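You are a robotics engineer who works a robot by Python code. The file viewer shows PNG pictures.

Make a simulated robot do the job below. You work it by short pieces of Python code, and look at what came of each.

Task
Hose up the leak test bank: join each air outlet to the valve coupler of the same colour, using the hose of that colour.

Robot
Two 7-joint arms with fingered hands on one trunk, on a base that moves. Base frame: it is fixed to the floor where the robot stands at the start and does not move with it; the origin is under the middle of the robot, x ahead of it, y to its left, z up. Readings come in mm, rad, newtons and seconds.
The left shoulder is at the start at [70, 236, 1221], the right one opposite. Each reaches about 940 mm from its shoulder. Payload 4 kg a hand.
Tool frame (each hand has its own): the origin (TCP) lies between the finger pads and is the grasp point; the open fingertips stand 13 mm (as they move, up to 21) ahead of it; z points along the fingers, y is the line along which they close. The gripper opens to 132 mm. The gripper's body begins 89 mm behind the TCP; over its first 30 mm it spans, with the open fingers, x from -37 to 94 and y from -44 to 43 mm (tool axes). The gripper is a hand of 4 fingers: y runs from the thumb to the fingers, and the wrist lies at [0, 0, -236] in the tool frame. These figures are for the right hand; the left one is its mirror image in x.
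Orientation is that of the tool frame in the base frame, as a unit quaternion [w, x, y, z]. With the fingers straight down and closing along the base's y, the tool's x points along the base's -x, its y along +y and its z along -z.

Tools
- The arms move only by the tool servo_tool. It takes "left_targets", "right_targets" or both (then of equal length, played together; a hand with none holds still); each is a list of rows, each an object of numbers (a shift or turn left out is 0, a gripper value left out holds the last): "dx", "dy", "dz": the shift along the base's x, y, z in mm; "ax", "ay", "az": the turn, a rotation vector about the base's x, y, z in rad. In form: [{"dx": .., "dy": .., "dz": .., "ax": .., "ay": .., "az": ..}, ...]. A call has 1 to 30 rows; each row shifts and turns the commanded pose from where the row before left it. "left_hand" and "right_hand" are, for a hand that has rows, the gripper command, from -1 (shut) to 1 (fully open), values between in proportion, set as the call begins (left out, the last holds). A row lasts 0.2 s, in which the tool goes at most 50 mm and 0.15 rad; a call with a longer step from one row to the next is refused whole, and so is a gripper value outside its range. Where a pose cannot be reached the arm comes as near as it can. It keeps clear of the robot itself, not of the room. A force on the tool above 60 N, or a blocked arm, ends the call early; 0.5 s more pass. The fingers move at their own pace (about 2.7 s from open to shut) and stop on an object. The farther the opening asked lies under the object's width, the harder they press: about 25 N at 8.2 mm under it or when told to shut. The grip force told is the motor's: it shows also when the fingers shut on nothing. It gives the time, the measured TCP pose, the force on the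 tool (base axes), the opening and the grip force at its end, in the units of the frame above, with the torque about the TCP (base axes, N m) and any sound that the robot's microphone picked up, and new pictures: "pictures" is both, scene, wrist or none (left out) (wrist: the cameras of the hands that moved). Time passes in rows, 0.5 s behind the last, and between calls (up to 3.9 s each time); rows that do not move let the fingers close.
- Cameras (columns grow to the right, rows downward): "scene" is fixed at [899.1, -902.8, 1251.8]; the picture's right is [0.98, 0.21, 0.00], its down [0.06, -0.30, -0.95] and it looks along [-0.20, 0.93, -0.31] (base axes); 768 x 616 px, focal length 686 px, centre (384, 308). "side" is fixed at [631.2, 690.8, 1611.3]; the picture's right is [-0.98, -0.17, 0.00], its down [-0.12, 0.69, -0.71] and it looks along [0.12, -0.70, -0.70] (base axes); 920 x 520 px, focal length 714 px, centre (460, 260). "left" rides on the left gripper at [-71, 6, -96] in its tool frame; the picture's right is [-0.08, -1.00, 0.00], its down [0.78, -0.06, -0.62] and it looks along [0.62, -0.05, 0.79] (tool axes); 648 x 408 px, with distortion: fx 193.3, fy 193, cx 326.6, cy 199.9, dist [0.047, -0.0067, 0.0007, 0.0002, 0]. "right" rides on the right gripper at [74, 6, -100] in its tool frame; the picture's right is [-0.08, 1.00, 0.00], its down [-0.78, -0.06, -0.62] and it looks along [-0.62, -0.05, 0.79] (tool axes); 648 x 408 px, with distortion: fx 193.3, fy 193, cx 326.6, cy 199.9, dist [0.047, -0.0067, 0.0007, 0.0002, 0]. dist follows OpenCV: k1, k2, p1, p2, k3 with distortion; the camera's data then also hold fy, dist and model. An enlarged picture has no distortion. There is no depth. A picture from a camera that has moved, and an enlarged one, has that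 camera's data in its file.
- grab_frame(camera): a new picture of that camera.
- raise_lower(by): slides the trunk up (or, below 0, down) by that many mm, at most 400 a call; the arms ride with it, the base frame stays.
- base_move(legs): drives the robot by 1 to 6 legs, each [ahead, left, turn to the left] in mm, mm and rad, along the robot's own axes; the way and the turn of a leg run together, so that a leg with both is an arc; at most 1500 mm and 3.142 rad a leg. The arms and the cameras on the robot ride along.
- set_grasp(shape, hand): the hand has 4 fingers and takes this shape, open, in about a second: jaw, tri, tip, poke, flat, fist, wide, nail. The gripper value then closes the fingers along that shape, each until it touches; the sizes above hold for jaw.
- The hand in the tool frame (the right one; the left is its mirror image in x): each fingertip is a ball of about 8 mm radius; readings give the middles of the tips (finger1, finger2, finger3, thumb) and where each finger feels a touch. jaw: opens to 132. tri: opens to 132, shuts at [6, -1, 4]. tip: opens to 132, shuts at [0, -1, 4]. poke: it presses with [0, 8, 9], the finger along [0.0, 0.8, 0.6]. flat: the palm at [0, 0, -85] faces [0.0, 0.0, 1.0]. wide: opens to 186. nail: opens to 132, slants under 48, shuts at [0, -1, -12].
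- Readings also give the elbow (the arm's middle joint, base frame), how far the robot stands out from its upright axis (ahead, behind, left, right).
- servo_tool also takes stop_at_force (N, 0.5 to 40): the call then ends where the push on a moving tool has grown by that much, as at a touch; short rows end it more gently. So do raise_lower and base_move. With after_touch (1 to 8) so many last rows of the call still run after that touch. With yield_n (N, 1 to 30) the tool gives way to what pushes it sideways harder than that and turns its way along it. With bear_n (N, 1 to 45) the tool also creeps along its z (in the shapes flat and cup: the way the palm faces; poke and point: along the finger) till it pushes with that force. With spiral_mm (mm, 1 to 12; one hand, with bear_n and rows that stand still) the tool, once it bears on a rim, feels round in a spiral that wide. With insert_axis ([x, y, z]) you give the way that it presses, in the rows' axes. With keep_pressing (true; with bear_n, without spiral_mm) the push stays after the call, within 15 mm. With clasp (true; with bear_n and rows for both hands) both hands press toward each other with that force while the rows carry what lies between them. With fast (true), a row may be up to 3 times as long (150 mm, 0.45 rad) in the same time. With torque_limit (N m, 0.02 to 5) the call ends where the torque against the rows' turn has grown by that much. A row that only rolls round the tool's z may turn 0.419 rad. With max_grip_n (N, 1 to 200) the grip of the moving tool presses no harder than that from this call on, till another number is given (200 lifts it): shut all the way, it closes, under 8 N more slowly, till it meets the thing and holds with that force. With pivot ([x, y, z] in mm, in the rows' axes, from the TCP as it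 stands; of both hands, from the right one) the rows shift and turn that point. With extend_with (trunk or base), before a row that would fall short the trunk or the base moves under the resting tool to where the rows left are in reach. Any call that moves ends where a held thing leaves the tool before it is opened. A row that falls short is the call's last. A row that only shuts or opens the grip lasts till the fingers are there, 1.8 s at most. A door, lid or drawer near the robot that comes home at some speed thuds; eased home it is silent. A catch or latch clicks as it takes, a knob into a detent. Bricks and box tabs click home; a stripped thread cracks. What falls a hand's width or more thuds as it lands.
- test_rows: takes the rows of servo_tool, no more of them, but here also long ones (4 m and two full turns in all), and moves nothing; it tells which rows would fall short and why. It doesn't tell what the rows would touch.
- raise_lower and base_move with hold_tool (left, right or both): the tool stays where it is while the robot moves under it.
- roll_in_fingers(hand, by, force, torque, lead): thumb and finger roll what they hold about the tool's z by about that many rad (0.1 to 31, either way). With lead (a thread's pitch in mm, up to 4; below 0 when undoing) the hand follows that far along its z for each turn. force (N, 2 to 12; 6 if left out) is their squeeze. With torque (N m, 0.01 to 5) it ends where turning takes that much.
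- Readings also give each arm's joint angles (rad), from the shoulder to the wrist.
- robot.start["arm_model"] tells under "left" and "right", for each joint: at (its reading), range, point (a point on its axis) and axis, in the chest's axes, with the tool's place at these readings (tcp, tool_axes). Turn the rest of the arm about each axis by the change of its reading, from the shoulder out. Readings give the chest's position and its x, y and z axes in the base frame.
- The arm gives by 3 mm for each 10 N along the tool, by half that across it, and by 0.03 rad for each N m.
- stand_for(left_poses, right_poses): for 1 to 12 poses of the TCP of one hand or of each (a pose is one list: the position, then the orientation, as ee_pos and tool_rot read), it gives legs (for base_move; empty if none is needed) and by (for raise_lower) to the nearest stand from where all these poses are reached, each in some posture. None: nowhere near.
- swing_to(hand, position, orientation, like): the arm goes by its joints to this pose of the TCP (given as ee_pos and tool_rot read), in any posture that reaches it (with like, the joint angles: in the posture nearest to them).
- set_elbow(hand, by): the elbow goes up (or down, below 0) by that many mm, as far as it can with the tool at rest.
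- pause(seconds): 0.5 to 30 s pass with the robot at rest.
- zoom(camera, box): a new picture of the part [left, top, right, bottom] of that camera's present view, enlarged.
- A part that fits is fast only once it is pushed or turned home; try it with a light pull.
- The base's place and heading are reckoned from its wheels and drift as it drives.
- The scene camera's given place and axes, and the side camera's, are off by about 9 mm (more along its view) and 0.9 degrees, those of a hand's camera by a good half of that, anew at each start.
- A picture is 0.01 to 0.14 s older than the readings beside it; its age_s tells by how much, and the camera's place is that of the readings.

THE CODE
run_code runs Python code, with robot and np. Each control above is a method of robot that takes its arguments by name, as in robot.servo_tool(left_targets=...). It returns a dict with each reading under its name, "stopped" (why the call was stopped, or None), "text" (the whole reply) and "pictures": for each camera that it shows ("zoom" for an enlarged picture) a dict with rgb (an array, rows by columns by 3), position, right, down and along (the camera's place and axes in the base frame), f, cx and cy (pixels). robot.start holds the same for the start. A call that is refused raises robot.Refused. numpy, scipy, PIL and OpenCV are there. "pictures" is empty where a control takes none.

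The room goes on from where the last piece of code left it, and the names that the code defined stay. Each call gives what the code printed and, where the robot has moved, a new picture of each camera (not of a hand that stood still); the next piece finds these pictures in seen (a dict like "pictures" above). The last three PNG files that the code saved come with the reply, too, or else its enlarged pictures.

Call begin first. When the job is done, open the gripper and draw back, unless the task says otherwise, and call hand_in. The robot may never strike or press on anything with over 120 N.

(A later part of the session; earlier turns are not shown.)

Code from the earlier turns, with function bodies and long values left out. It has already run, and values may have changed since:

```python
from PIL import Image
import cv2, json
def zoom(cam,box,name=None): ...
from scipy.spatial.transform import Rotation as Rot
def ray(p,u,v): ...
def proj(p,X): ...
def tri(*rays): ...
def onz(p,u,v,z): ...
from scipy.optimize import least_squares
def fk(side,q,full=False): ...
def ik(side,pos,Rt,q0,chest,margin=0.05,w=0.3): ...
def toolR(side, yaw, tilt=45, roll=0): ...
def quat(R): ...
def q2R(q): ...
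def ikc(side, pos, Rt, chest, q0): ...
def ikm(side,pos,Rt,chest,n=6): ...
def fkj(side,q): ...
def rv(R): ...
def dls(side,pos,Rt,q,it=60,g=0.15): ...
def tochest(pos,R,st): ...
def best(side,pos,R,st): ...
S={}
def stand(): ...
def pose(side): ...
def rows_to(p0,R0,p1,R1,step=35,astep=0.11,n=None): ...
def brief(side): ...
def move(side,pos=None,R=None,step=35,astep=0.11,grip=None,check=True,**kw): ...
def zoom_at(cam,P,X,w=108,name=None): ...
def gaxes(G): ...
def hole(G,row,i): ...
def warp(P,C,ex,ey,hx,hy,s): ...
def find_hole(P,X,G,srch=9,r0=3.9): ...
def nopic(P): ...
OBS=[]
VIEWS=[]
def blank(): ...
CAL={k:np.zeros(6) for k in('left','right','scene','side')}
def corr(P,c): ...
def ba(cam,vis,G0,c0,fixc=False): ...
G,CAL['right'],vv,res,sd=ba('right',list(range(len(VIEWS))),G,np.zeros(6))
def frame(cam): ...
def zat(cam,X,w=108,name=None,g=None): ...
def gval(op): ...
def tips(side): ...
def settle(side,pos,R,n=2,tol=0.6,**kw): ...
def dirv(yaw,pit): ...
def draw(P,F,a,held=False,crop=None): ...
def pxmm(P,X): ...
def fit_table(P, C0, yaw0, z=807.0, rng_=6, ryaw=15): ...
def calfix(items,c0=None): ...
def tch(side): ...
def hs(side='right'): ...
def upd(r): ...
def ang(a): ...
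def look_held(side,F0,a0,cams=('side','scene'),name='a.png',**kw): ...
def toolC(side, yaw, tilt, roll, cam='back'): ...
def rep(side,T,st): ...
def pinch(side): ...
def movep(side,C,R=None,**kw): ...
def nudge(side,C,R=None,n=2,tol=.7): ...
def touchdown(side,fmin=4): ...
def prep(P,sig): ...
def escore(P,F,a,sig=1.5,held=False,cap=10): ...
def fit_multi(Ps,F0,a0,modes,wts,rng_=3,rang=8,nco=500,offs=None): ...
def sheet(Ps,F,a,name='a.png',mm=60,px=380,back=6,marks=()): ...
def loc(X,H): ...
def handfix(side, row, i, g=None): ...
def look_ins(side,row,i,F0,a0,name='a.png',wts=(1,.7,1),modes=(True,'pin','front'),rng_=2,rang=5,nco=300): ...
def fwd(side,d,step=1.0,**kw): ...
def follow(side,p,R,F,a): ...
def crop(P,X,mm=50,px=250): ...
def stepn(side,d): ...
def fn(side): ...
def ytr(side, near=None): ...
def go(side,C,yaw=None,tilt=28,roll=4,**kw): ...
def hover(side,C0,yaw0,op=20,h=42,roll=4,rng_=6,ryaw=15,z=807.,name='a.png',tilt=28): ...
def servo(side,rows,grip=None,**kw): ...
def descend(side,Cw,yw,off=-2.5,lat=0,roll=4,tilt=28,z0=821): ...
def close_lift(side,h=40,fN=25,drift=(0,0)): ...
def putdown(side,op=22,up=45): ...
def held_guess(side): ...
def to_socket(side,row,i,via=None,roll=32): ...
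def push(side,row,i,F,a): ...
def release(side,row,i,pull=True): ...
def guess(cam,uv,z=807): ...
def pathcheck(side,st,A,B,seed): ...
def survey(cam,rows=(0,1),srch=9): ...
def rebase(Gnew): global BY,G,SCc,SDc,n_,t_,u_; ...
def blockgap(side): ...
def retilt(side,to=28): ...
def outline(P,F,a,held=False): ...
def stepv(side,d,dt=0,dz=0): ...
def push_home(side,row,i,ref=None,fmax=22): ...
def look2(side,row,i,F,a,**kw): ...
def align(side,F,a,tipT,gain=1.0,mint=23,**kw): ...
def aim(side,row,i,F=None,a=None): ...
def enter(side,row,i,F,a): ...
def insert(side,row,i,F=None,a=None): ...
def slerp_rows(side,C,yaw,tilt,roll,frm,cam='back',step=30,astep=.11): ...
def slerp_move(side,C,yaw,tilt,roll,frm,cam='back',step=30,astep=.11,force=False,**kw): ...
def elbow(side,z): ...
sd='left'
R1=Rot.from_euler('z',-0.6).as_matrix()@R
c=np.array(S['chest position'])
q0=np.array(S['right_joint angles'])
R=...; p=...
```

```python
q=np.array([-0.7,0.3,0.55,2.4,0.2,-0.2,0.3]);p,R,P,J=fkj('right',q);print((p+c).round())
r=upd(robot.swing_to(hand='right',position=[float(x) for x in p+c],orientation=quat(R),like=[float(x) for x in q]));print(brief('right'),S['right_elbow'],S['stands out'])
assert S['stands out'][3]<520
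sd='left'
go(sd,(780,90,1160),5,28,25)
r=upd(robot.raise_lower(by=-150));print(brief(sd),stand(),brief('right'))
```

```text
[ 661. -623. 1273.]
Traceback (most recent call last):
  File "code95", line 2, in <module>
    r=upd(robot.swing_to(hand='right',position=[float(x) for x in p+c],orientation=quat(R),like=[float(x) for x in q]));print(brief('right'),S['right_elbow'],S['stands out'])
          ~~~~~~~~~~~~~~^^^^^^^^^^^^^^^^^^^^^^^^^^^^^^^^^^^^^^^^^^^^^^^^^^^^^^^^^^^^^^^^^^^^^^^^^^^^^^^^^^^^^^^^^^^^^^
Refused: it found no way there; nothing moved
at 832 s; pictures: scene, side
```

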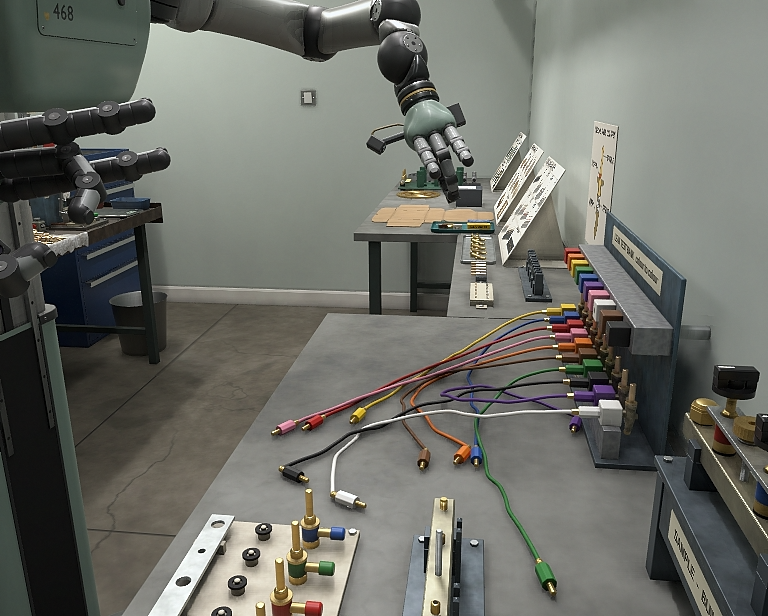

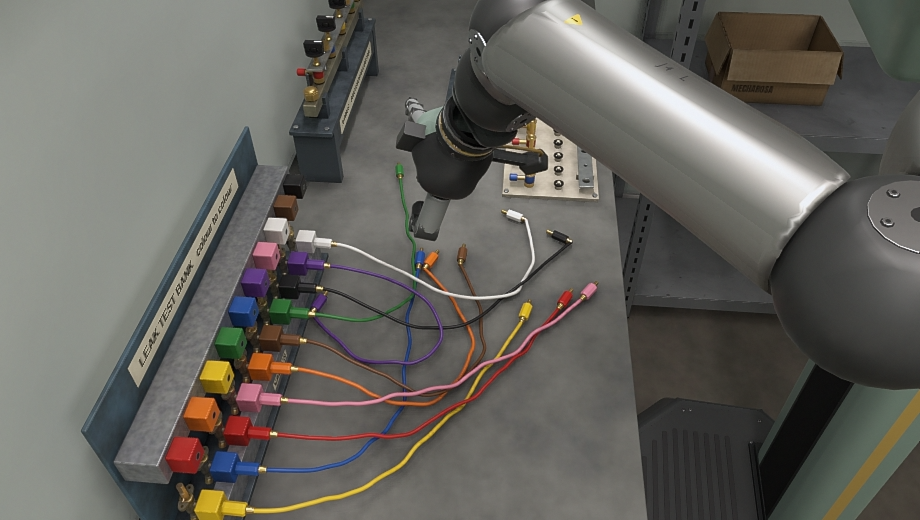

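```python
def qswing(side,q):
    c=np.array(S['chest position']);Rc=np.array(S['chest axes']).T;p,R,P,J=fkj(side,np.array(q,float))
    r=upd(robot.swing_to(hand=side,position=[float(x) for x in Rc@p+c],orientation=quat(Rc@R),like=[float(x) for x in q]));print(brief(side),S[side+'_elbow'],S['stands out'])
q1=np.array([-0.6,0.3,0.5,2.35,0.2,-0.2,0.3]);q0=np.array(S['right_joint angles'])
qswing('right',q0+(q1-q0)*.5)
qswing('right',q1)
assert S['stands out'][3]<620
sd='left'
go(sd,(780,90,1160),5,28,25)
r=upd(robot.raise_lower(by=-150));print(brief(sd),stand(),brief('right'))
```

```text
Traceback (most recent call last):
  File "code96", line 5, in <module>
    qswing('right',q0+(q1-q0)*.5)
    ~~~~~~^^^^^^^^^^^^^^^^^^^^^^^
  File "code96", line 3, in qswing
    r=upd(robot.swing_to(hand=side,position=[float(x) for x in Rc@p+c],orientation=quat(Rc@R),like=[float(x) for x in q]));print(brief(side),S[side+'_elbow'],S['stands out'])
          ~~~~~~~~~~~~~~^^^^^^^^^^^^^^^^^^^^^^^^^^^^^^^^^^^^^^^^^^^^^^^^^^^^^^^^^^^^^^^^^^^^^^^^^^^^^^^^^^^^^^^^^^^^^^^^^
Refused: it found no way there; nothing moved
at 832 s; pictures: scene, side
```

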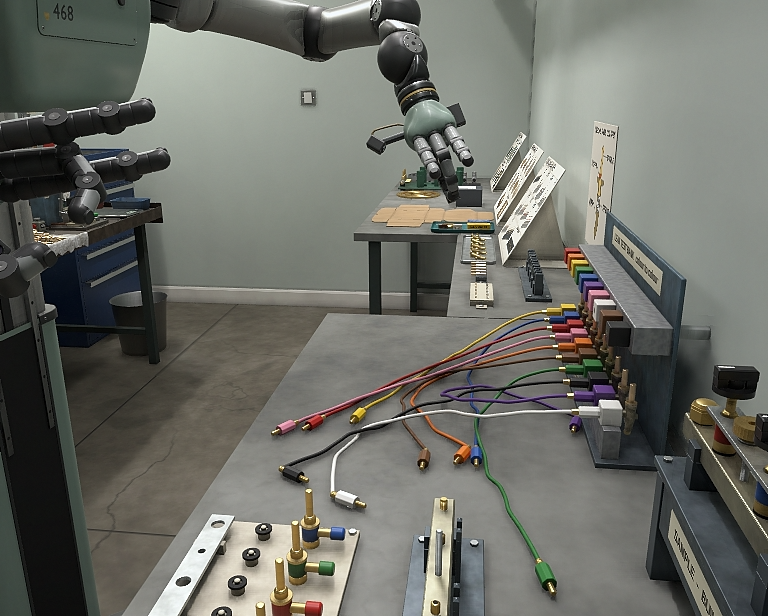

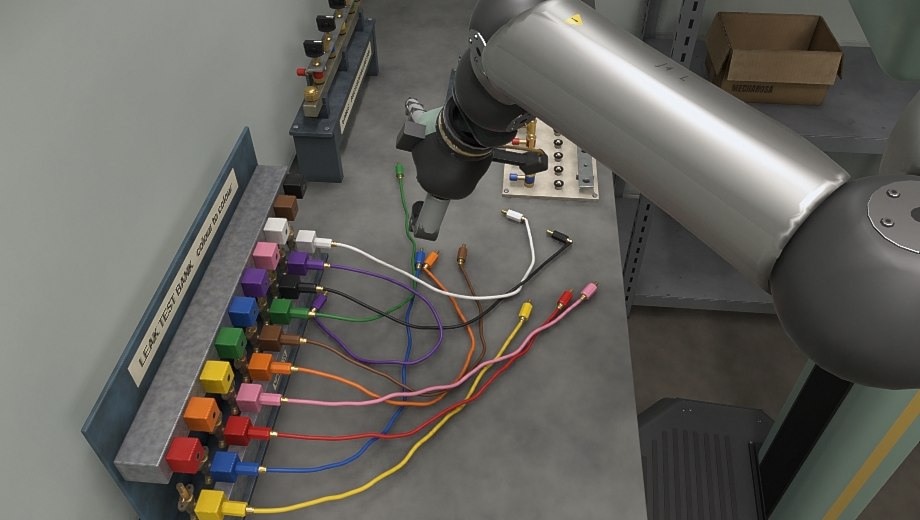

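```python
c=np.array(S['chest position']);q=q0+(q1-q0)*.3;q[3]=2.25;p,R,P,J=fkj('right',q);print((p+c).round())
rows=rows_to(*pose('right'),p+c,R,20,.06);t=robot.test_rows(right_targets=rows);print(t['text'][:200])
if 'every row' in t['text']:
    servo('right',rows,stop_at_force=10);print(brief('right'),S['right_elbow'],S['stands out'])
    elbow('right',1200);print(S['stands out'])
```

```text
[ 706. -477. 1134.]
every row is in reach
right fingertips at the last pose, as now bent (base frame): [[700.0, -392.0, 1195.0], [696.0, -463.0, 1150.0], [704.0, -427.0, 1224.0], [691.0, -491.0, 1119.0]]
right pos [706.3, -475.9, 1133.5] F [0.6, -0.5, -0.6] open 23.9 grip 0.0 q [-0.14, 1.39, -1.04, 2.25, 1.18, -0.3, 0.04] stop None [293.7, -676.1, 1336.1] [597.0, 288.0, 604.0, 648.0]
elbow [118.9, -546.8, 1202.6] [-0.77  0.62  0.15  2.29  0.25 -0.16 -0.18]
[597.0, 288.0, 605.0, 519.0]
at 839 s; pictures: scene, right, side
```

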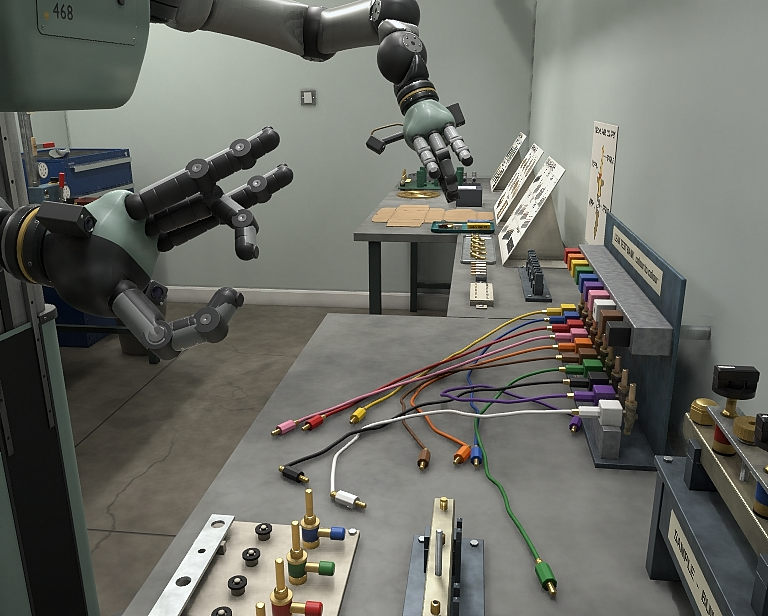

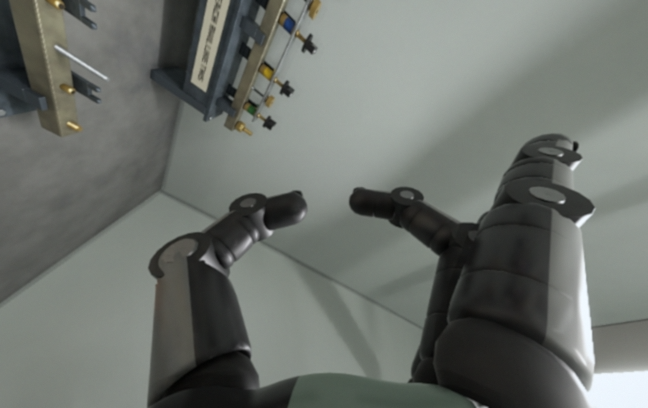

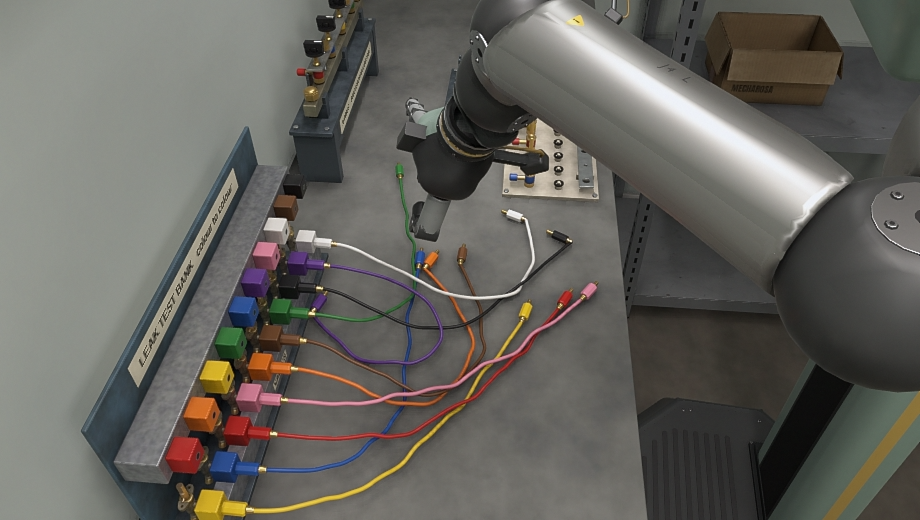

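```python
qswing('right',[-0.7,0.35,0.5,2.38,0.2,0.3,0.1])
sd='left'
go(sd,(780,90,1160),5,28,25)
r=upd(robot.raise_lower(by=-150));print(brief(sd),stand(),brief('right'))
v0=len(VIEWS)
for C in [(880,20,1010),(870,150,1010)]:
    go(sd,C,5,28,28);print(survey(sd,rows=(1,),srch=12))
print(brief(sd))
```

```text
right pos [652.1, -539.3, 1353.7] F [0.3, -1.1, -0.1] open 23.9 grip 0.1 q [-0.79, 0.51, 0.43, 2.39, 0.42, 0.29, 0.14] stop None [97.3, -519.3, 1197.9] [597.0, 288.0, 604.0, 491.0]
left pos [784.8, 84.8, 1001.2] F [0.0, 0.2, -0.4] open 22.7 grip 0.1 q [1.23, 1.09, -1.25, 2.13, -1.05, -0.35, 1.06] stop None (223.7, -106.1, 1283.8, np.float64(-0.17188733853924698)) right pos [653.3, -537.8, 1204.1] F [0.3, 0.2, 0.6] open 23.9 grip 0.1 q [-0.79, 0.5, 0.41, 2.37, 0.42, 0.31, 0.13] stop None
6
7
left pos [874.6, 146.2, 999.4] F [0.6, 0.2, -0.1] open 22.7 grip 0.1 q [1.24, 1.07, -1.23, 1.76, -0.96, -0.14, 0.78] stop None
at 847 s; pictures: scene, right, left, side, 1736_zoom.png, 1737_zoom.png, 1738_zoom.png
```

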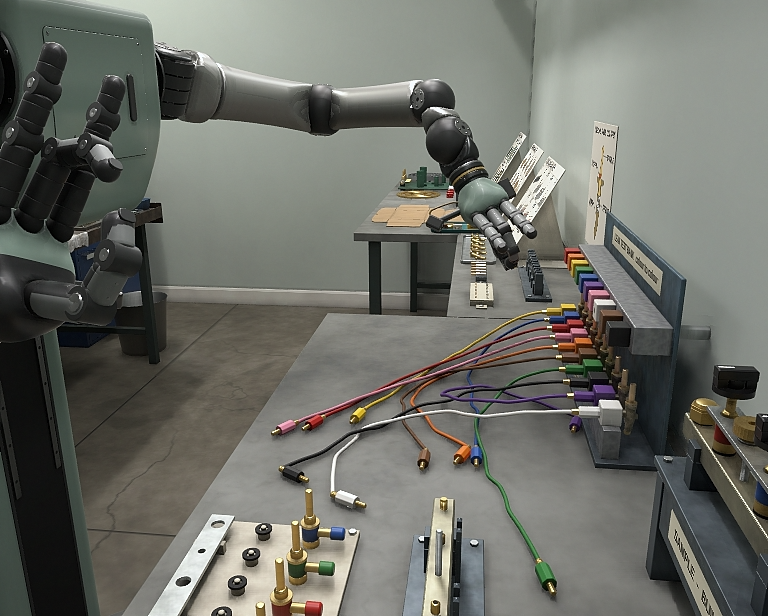

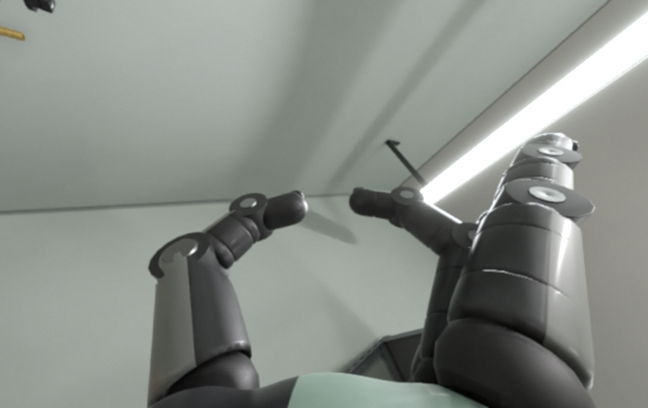

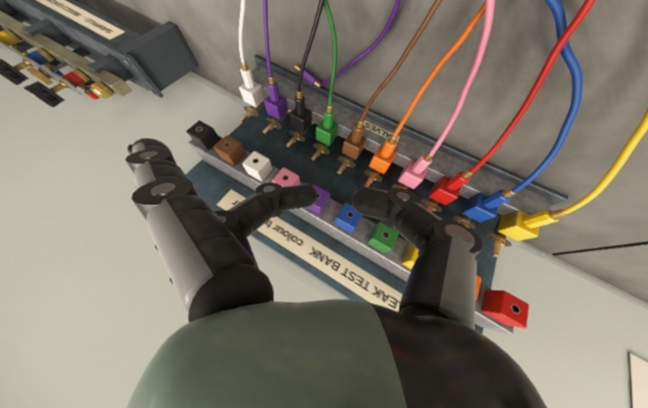

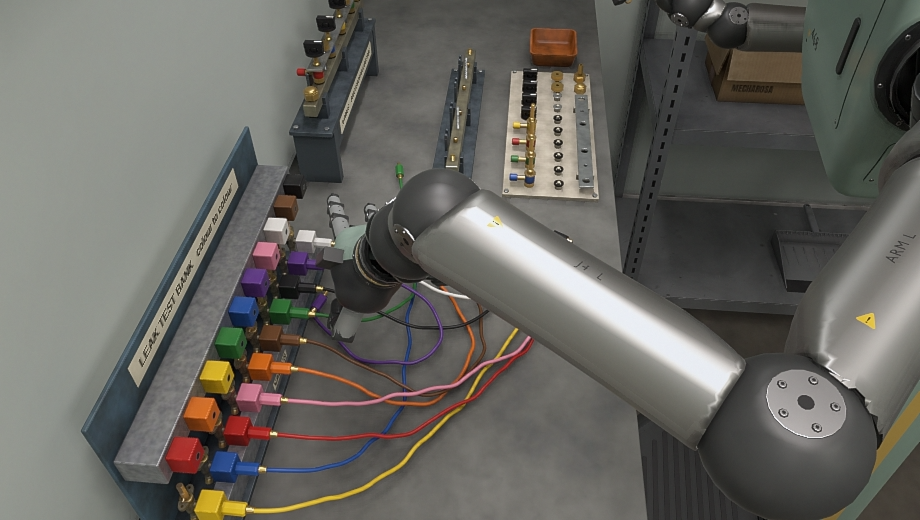

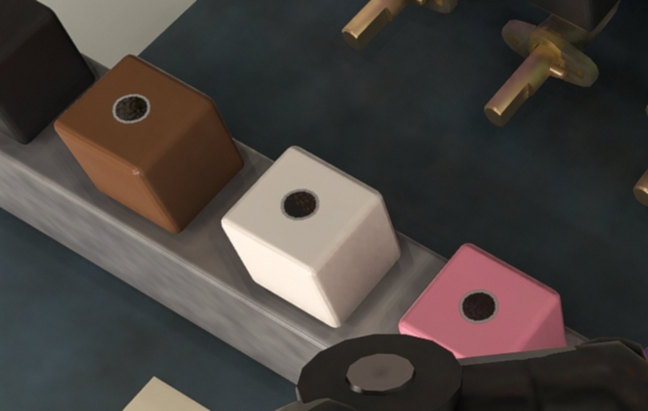

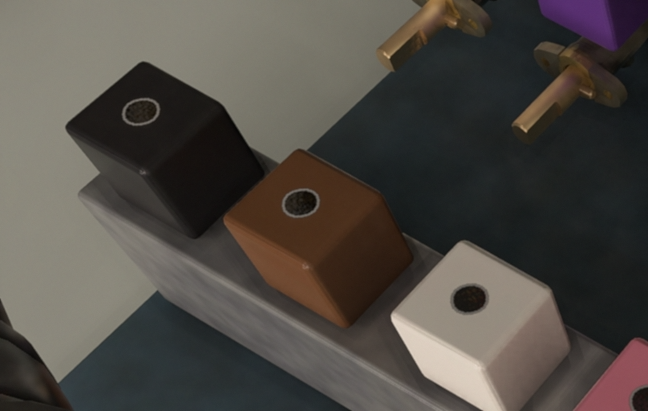

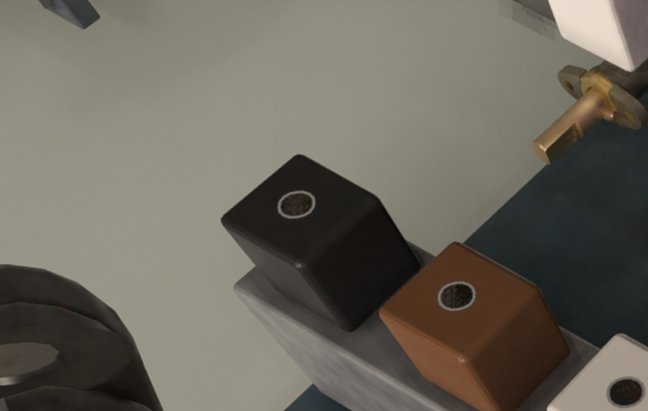

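```python
for C in [(900,260,990),(915,100,990),(920,-20,985)]:
    go(sd,C,5,28,30);print(survey(sd,rows=(1,),srch=12))
def refit(cam,vis):
    ob=[o for o in OBS if o[0] in vis];nv=len(vis)
    def f(x):
        Gn=np.r_[x[:4],G[4:]];v=x[4:].reshape(nv,6);res=[]
        for vi,row,i,P,uv,_,_ in ob:
            Q=corr(P,CAL[cam]+v[vis.index(vi)]);X=hole(Gn,row,i)
            res+=list((proj(Q,X)-uv)/P['f']*((X-Q['position'])@Q['along'])/0.1)
        return np.r_[res,(v/np.array([.35]*3+[.0015]*3)).ravel()]
    s=least_squares(f,np.r_[G[:4],np.zeros(6*nv)],x_scale=np.r_[1,1,1,.01,[1,1,1,.005,.005,.005]*nv],loss='soft_l1')
    return np.r_[s.x[:4],G[4:]],s.x[4:].reshape(nv,6),np.sqrt(np.mean((s.fun[:2*len(ob)]*.1)**2))
Gn,v,rms=refit('left',list(range(v0,len(VIEWS))));print(Gn-G,np.degrees(Gn[3]),rms);print(v[:,:3].round(2),np.degrees(v[:,3:]).round(2))
blank()
```

```text
8
7
4
[-0.23 -4.1   2.18 -0.    0.    0.    0.    0.  ] 4.796141305791259 0.02098125626656751
[[ 0.1  -0.2   0.56]
 [-0.09 -0.06 -0.31]
 [ 0.57  0.19 -0.23]
 [-0.93 -0.33 -0.15]
 [ 0.02  0.65  0.41]] [[ 0.1   0.    0.07]
 [-0.03  0.07  0.  ]
 [ 0.01 -0.03 -0.08]
 [ 0.03 -0.02  0.15]
 [-0.02 -0.05  0.13]]
at 852 s; pictures: scene, left, side, n.png
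```

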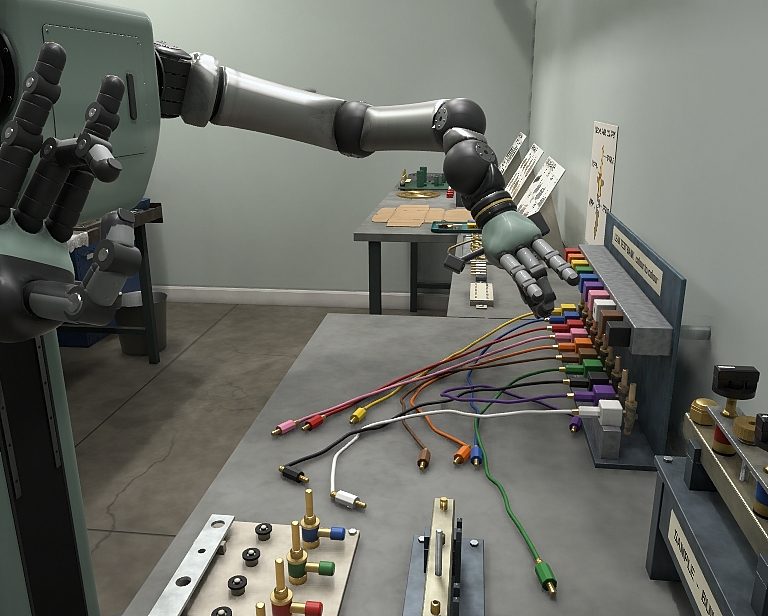

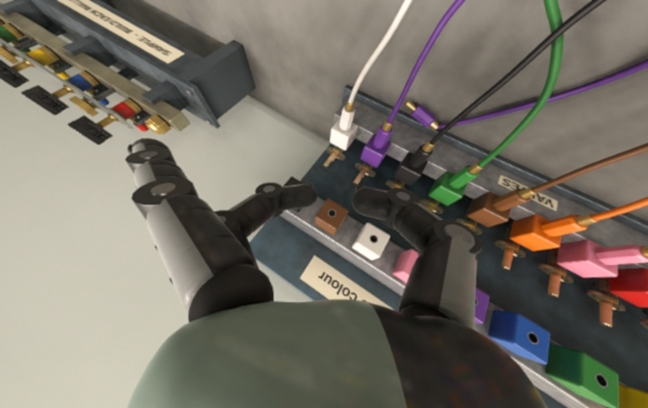

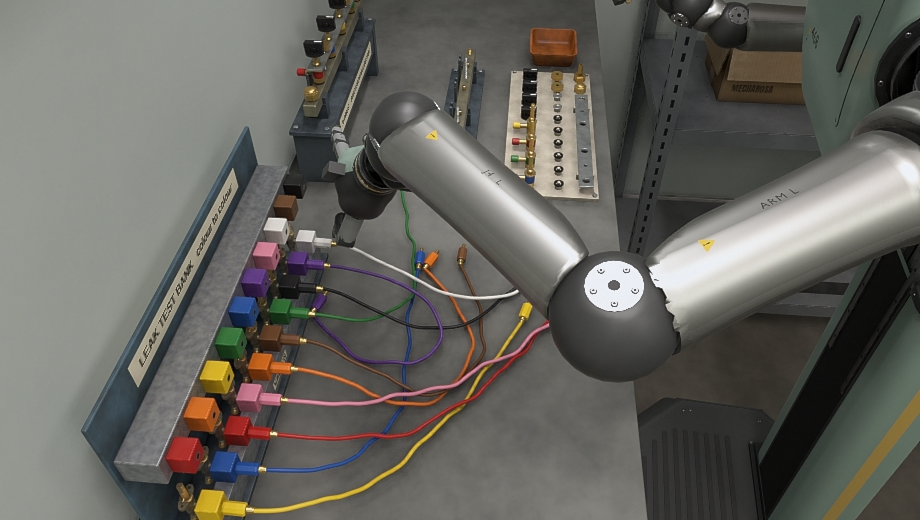

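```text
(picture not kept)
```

```python
rebase(Gn)
go(sd,(800,250,1020),-30,28,15)
PA=corr(zoom('side',[300,240,480,390],'a.png'),CAL['side']) ;PB=corr(zoom('scene',[410,340,610,480],'b.png'),CAL['scene']);print(PA['rgb'].shape,PB['rgb'].shape,brief(sd))
```

```text
(520, 920, 3) (616, 768, 3) left pos [802.4, 245.3, 1009.4] F [0.8, 0.0, -0.3] open 22.7 grip 0.1 q [1.32, 1.23, -1.25, 1.65, -1.19, 0.23, -0.02] stop None
at 854 s; pictures: scene, left, side, a.png, b.png
```

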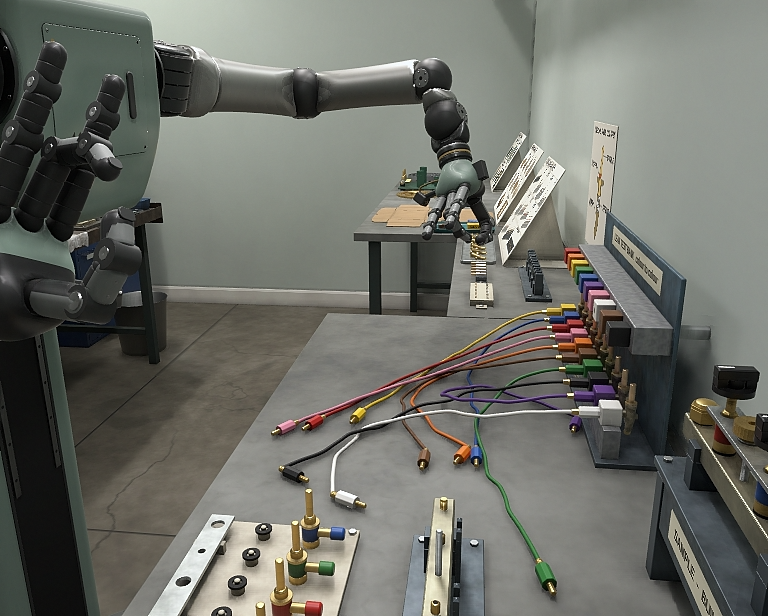

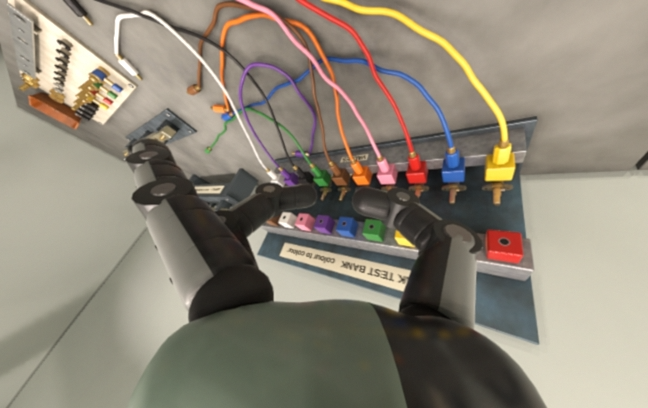

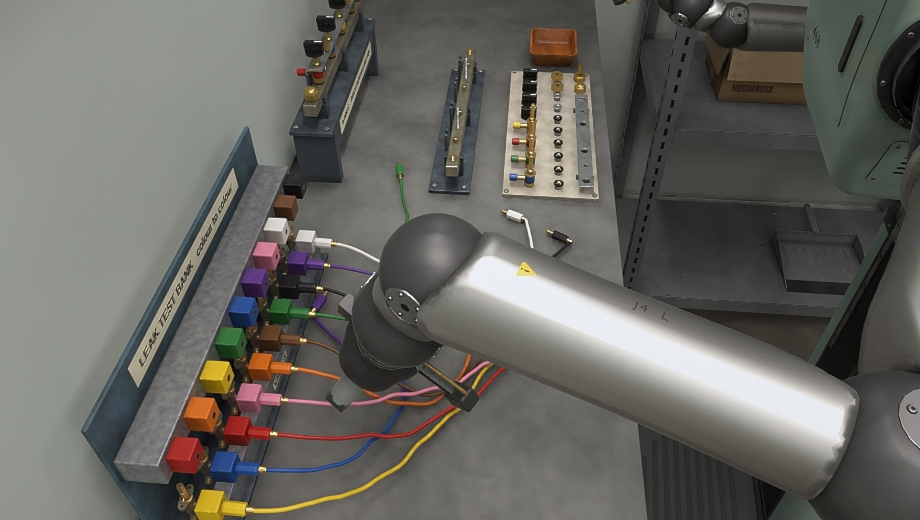

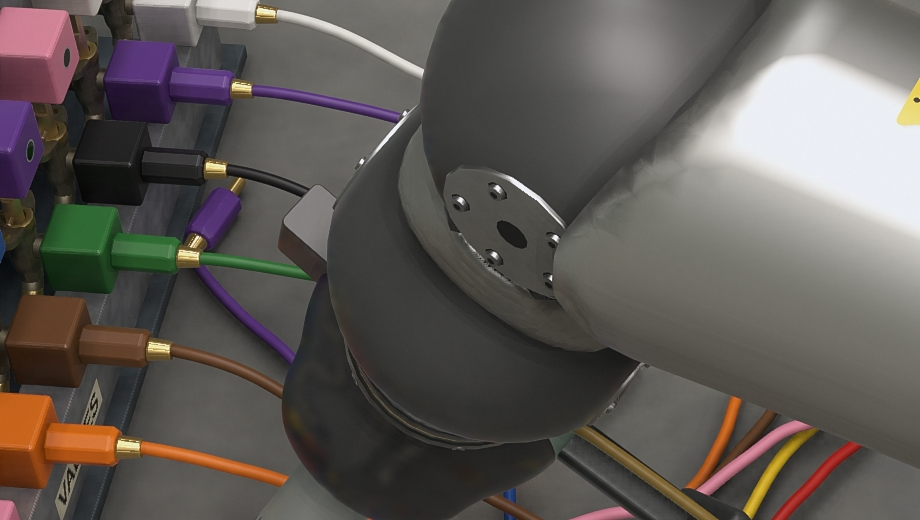

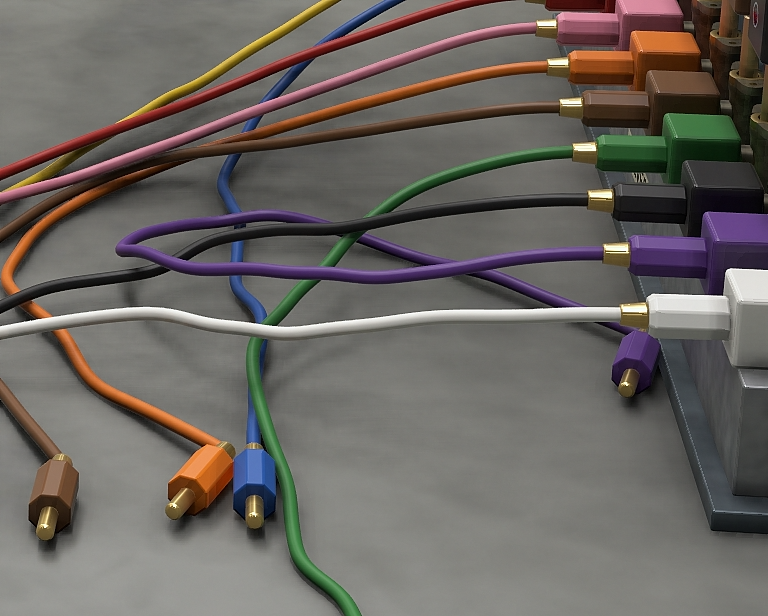

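```python
def cmask(P,col):
    hsv=cv2.cvtColor(P['rgb'],cv2.COLOR_RGB2HSV).astype(int);h,s,v=hsv[...,0],hsv[...,1],hsv[...,2]
    m={'purple':(h>125)&(h<150)&(s>90)&(v>35),'green':(h>50)&(h<85)&(s>90)&(v>30),'blue':(h>102)&(h<120)&(s>130)&(v>40)}[col]
    return cv2.distanceTransform(m.astype(np.uint8),cv2.DIST_L2,3)
def hose3d(PA,PB,col,zr=(800,900),n=40):
    dA,dB=cmask(PA,col),cmask(PB,col)
    from scipy.ndimage import maximum_filter
    ys,xs=np.nonzero((dA>=maximum_filter(dA,3)-1e-6)&(dA>1.5));pts=[]
    for x,y in zip(xs,ys):
        if all(np.hypot(x-a,y-b)>n for a,b in pts): pts.append((x,y))
    out=[]
    for x,y in pts:
        zs=np.arange(zr[0],zr[1],.5);X=np.array([onz(PA,x,y,z) for z in zs]);uv=np.array([proj(PB,p) for p in X]).round().astype(int)
        ok=(uv[:,0]>=0)&(uv[:,0]<dB.shape[1])&(uv[:,1]>=0)&(uv[:,1]<dB.shape[0]);d=np.where(ok,dB[uv[:,1].clip(0,dB.shape[0]-1),uv[:,0].clip(0,dB.shape[1]-1)],0)
        from scipy.ndimage import label
        lb,k=label(d>1);c=[X[lb==j+1].mean(0).round().tolist() for j in range(k)]
        out.append(((int(x),int(y)),c,round(float(2*dA[y,x]/pxmm(PA,X[len(X)//3])),1)))
    return out
PA=zat('left',[860,60,835],170,'a.png')
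for o in hose3d(PA,PB,'purple'): print(o)
```

```text
((198, 0), [[775.0, 51.0, 817.0]], 7.8)
((239, 0), [[782.0, 64.0, 811.0], [781.0, 68.0, 816.0]], 6.9)
((279, 10), [[793.0, 72.0, 803.0], [790.0, 81.0, 814.0]], 3.0)
((167, 27), [[777.0, 35.0, 824.0]], 2.6)
((315, 30), [[801.0, 91.0, 813.0]], 2.7)
((345, 57), [[814.0, 97.0, 812.0]], 2.7)
((156, 68), [[787.0, 21.0, 830.0], [785.0, 26.0, 834.0]], 5.1)
((363, 93), [[828.0, 98.0, 816.0]], 4.2)
((149, 108), [[799.0, 5.0, 834.0], [795.0, 16.0, 843.0]], 5.1)
((388, 125), [[844.0, 100.0, 815.0]], 4.4)
((153, 148), [[813.0, -7.0, 838.0], [808.0, 8.0, 849.0]], 4.5)
((413, 157), [], 4.2)
((166, 187), [[830.0, -14.0, 842.0], [824.0, 3.0, 854.0]], 4.8)
((430, 194), [[886.0, 94.0, 805.0]], 4.1)
((182, 225), [[849.0, -21.0, 846.0], [841.0, -1.0, 859.0]], 4.4)
((429, 234), [[908.0, 81.0, 806.0], [906.0, 83.0, 808.0]], 4.4)
((201, 261), [[869.0, -26.0, 848.0]], 4.6)
((421, 276), [[932.0, 63.0, 809.0], [925.0, 70.0, 816.0]], 3.8)
((223, 296), [[891.0, -28.0, 852.0], [887.0, -21.0, 857.0]], 4.4)
((416, 316), [[944.0, 59.0, 826.0]], 4.1)
((249, 333), [[917.0, -30.0, 855.0], [915.0, -27.0, 857.0]], 4.7)
((367, 335), [[969.0, 1.0, 813.0], [943.0, 31.0, 838.0]], 13.2)
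((273, 366), [[962.0, -61.0, 840.0], [938.0, -25.0, 862.0]], 4.9)
((299, 407), [[972.0, -31.0, 866.0], [966.0, -23.0, 870.0]], 3.4)
((346, 410), [[995.0, -17.0, 851.0], [986.0, -6.0, 858.0]], 2.7)
at 854 s; pictures: a.png
```

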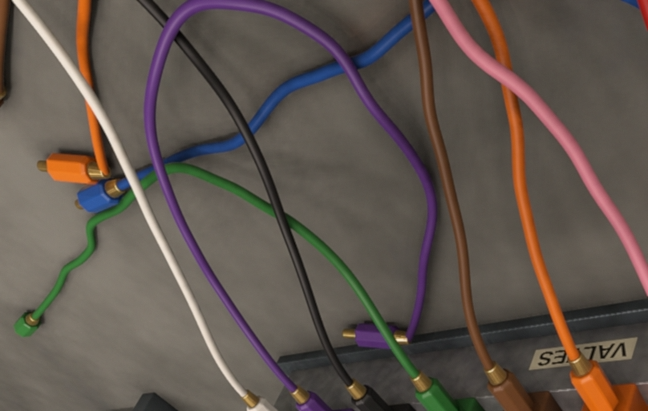

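```python
go(sd,(850,105,930),-15,15,6,grip=gval(20))
go(sd,(858,97,875),-15,15,6,step=15)
PA=zat('left',[858,97,812],170,None);PB=zat('scene',[858,97,830],160,'b.png')
for o in hose3d(PA,PB,'purple',zr=(800,835)): print(o)
im=PA['rgb'].copy()
for X in [(858,97,812)]:
    cv2.circle(im,tuple(int(v) for v in proj(PA,np.array(X,float))),4,(255,255,0),1)
Image.fromarray(im).save('a.png');print(hs(sd))
```

```text
((305, 1), [[816.0, 98.0, 814.0]], 5.2)
((315, 40), [[822.0, 99.0, 814.0]], 4.6)
((324, 81), [[830.0, 100.0, 815.0]], 4.8)
((334, 122), [[838.0, 101.0, 815.0]], 4.7)
((344, 161), [[847.0, 102.0, 814.0]], 4.7)
((350, 201), [], 4.6)
((349, 241), [[871.0, 100.0, 808.0]], 4.4)
((340, 282), [[886.0, 96.0, 804.0], [883.0, 97.0, 808.0]], 4.6)
((323, 319), [[901.0, 90.0, 801.0], [898.0, 91.0, 805.0]], 4.5)
((301, 353), [[909.0, 83.0, 806.0]], 4.4)
((276, 386), [[920.0, 74.0, 808.0], [916.0, 75.0, 812.0]], 4.5)
pos [861.8, 93.1, 863.5] F [0.5, -0.1, -0.5] open 20.1 grip 0.0 tips [[-23.2, 101.8, -11.0], [-0.1, 17.9, -10.8], [23.5, 99.2, -8.4], [0.5, -19.5, -12.7]] touch None stop None
at 858 s; pictures: scene, left, side, b.png, a.png
```

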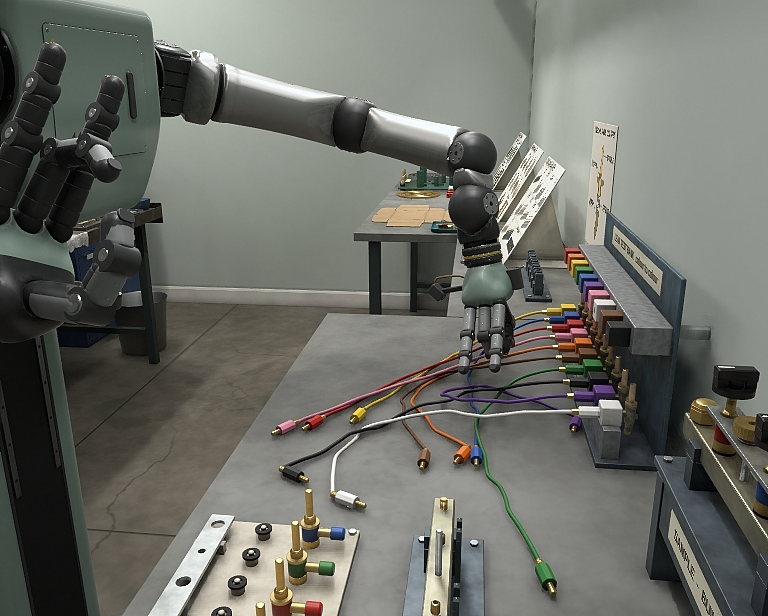

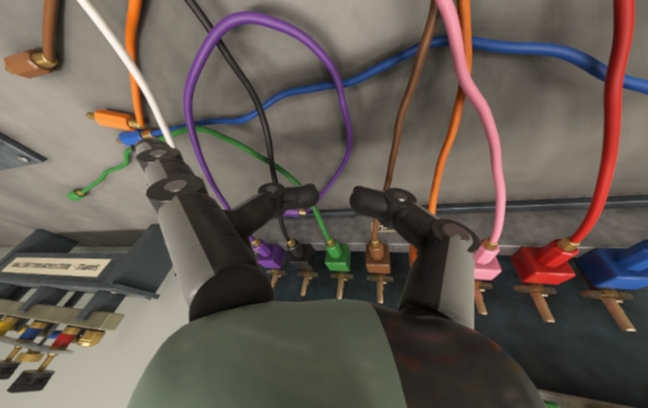

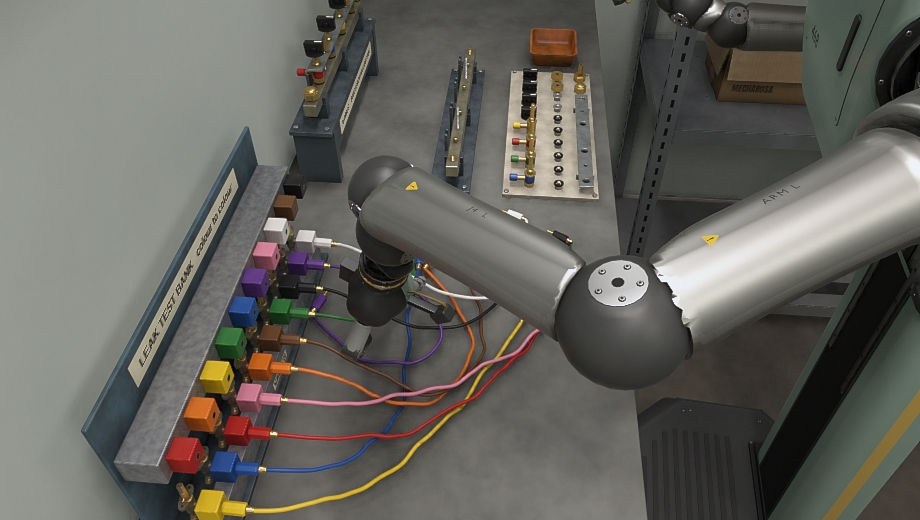

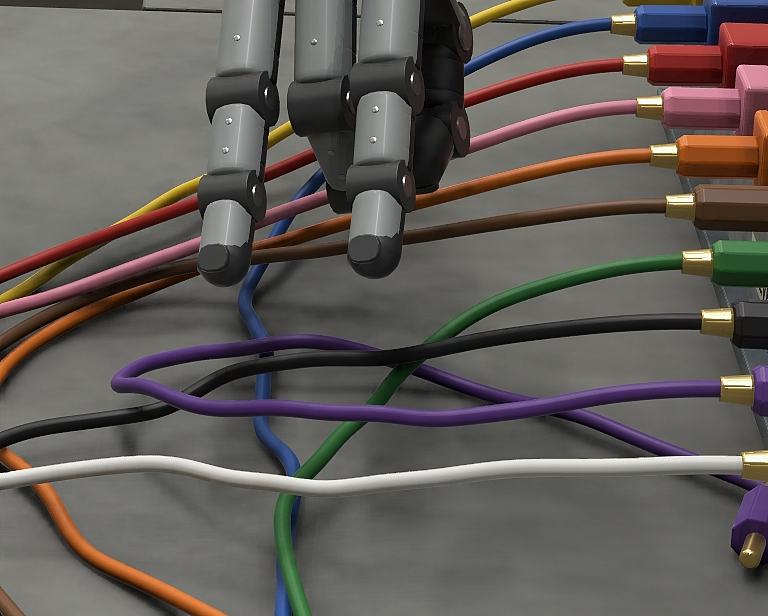

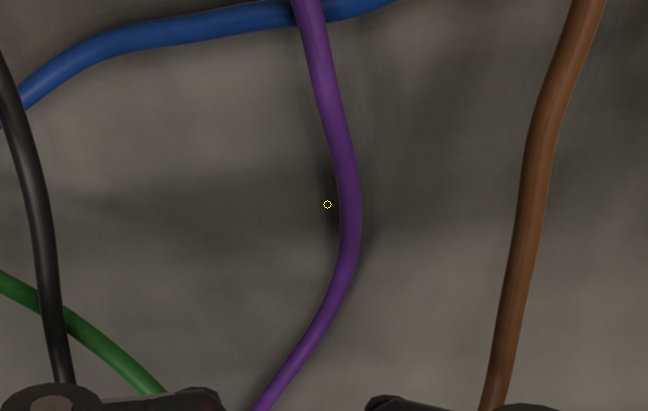

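```python
go(sd,(852,101,850),-8,15,4,step=10,grip=gval(15),stop_at_force=5)
go(sd,(852,101,822),-8,15,4,step=6,stop_at_force=6)
t=touchdown(sd)
servo(sd,[{}]*6,grip=-1,max_grip_n=6);print(hs(sd))
servo(sd,[dict(dz=2)]*3+[dict(dz=6,dx=-3)]*8,stop_at_force=8);print(hs(sd))
zat('scene',[860,80,860],200,'b.png');zat('left',pinch(sd),170,'a.png')
```

```text
down: finger [849.59  86.26 812.95] thumb [853.51 118.67 812.53] idle z [812.83 825.  ] F [1.21, -0.22, 5.47] [None, None, None, [-6.0, -18.3, -3.9]]
pos [854.7, 99.0, 799.5] F [1.1, -0.9, 6.3] open 0.1 grip 6.0 tips [[-22.7, 95.0, -5.9], [0.3, 6.5, -10.4], [23.0, 85.3, 0.7], [-0.4, -11.9, -11.9]] touch [[-25.2, 95.4, 0.2], None, None, None] stop None
pos [830.2, 98.0, 851.0] F [-0.7, 0.8, -0.2] open 0.1 grip 3.4 tips [[-23.4, 90.1, -2.9], [0.3, 6.9, -9.8], [23.5, 91.4, -2.6], [-0.3, -11.2, -12.2]] touch None stop None
at 872 s; pictures: scene, left, side, b.png, a.png
```

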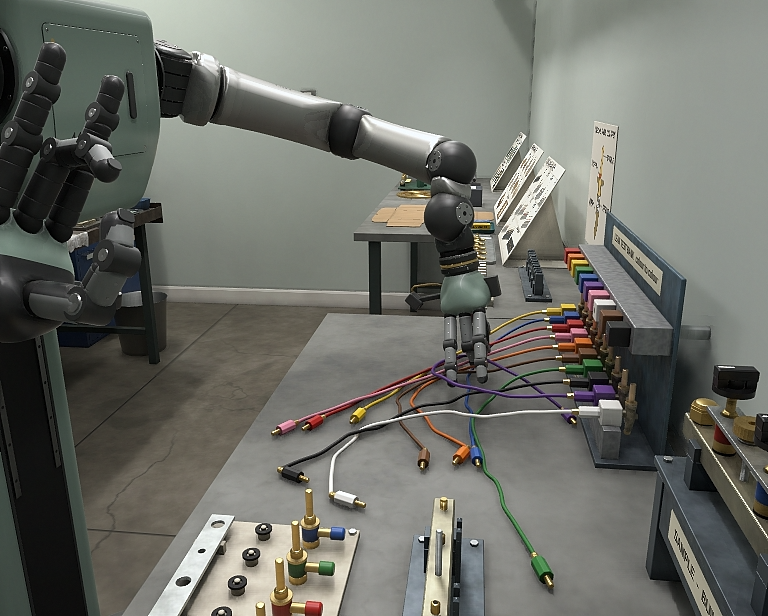

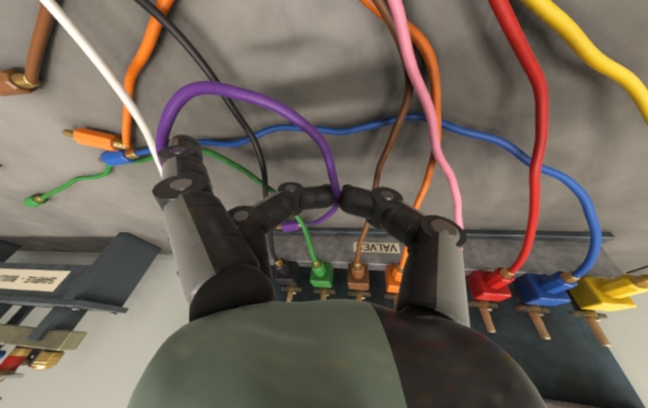

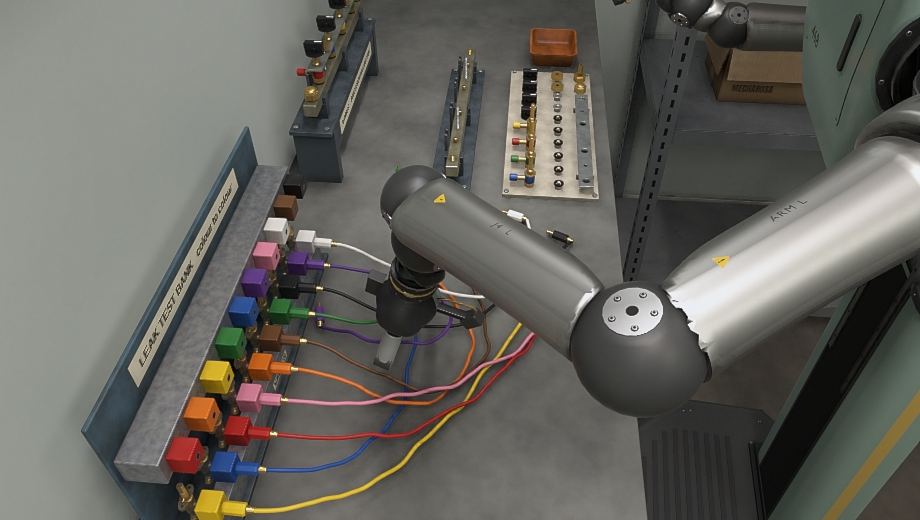

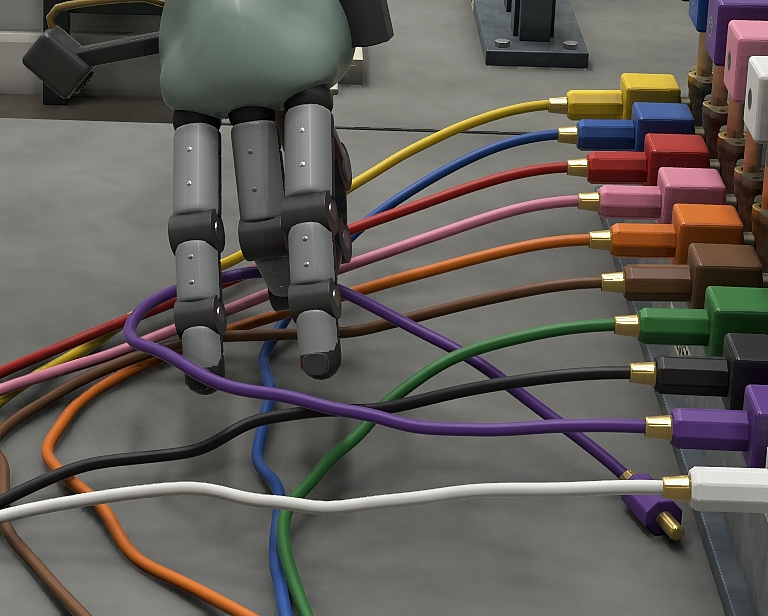

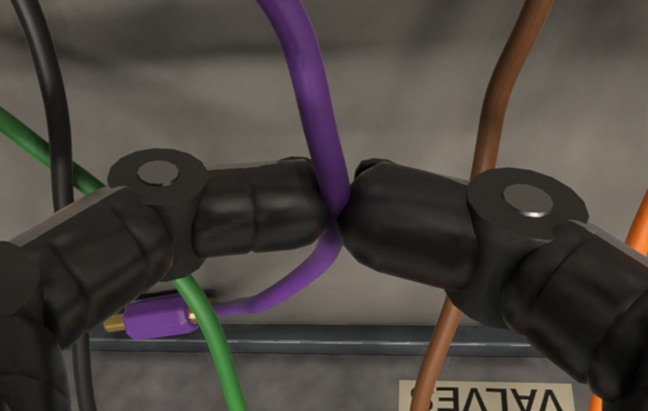

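```python
servo(sd,[{}]*3,grip=-1,max_grip_n=12)
go(sd,(750,125,880),-8,15,8,step=10,stop_at_force=4);print(hs(sd))
zat('scene',[840,60,860],220,'a.png')
go(sd,(770,100,960),-8,15,15,step=10,stop_at_force=4);print(hs(sd))
zat('scene',[840,60,880],220,'b.png')
```

```text
STOPPED stopped in row 7 (left hand): the force on the tool changed by as much as was asked; the commanded pose now lies on the row's line, as far along as the tool got pos [784.1, 113.5, 861.4] F [1.4, -0.4, -0.1] open 0.1 grip 11.7 tips [[-22.7, 76.7, 3.3], [-0.1, 6.3, -10.9], [23.4, 78.0, 3.8], [0.2, -11.1, -13.9]] touch None stop stopped in row 7 (left hand): the force on the tool changed by as much as was asked; the commanded pose now lies on the row's line, as far along as the tool got
Traceback (most recent call last):
  File "code104", line 2, in <module>
    go(sd,(750,125,880),-8,15,8,step=10,stop_at_force=4);print(hs(sd))
    ~~^^^^^^^^^^^^^^^^^^^^^^^^^^^^^^^^^^^^^^^^^^^^^^^^^^
  File "code45", line 30, in go
    slerp_move(side,C,yaw,tilt,roll,fr,**kw);YAW[side]=yaw
    ~~~~~~~~~~^^^^^^^^^^^^^^^^^^^^^^^^^^^^^^
  File "code74", line 17, in slerp_move
    if r['stopped']: print('STOPPED',r['stopped'],hs(side));raise RuntimeError('stopped')
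                                                            ^^^^^^^^^^^^^^^^^^^^^^^^^^^^^
RuntimeError: stopped
at 876 s; pictures: scene, left, side
```

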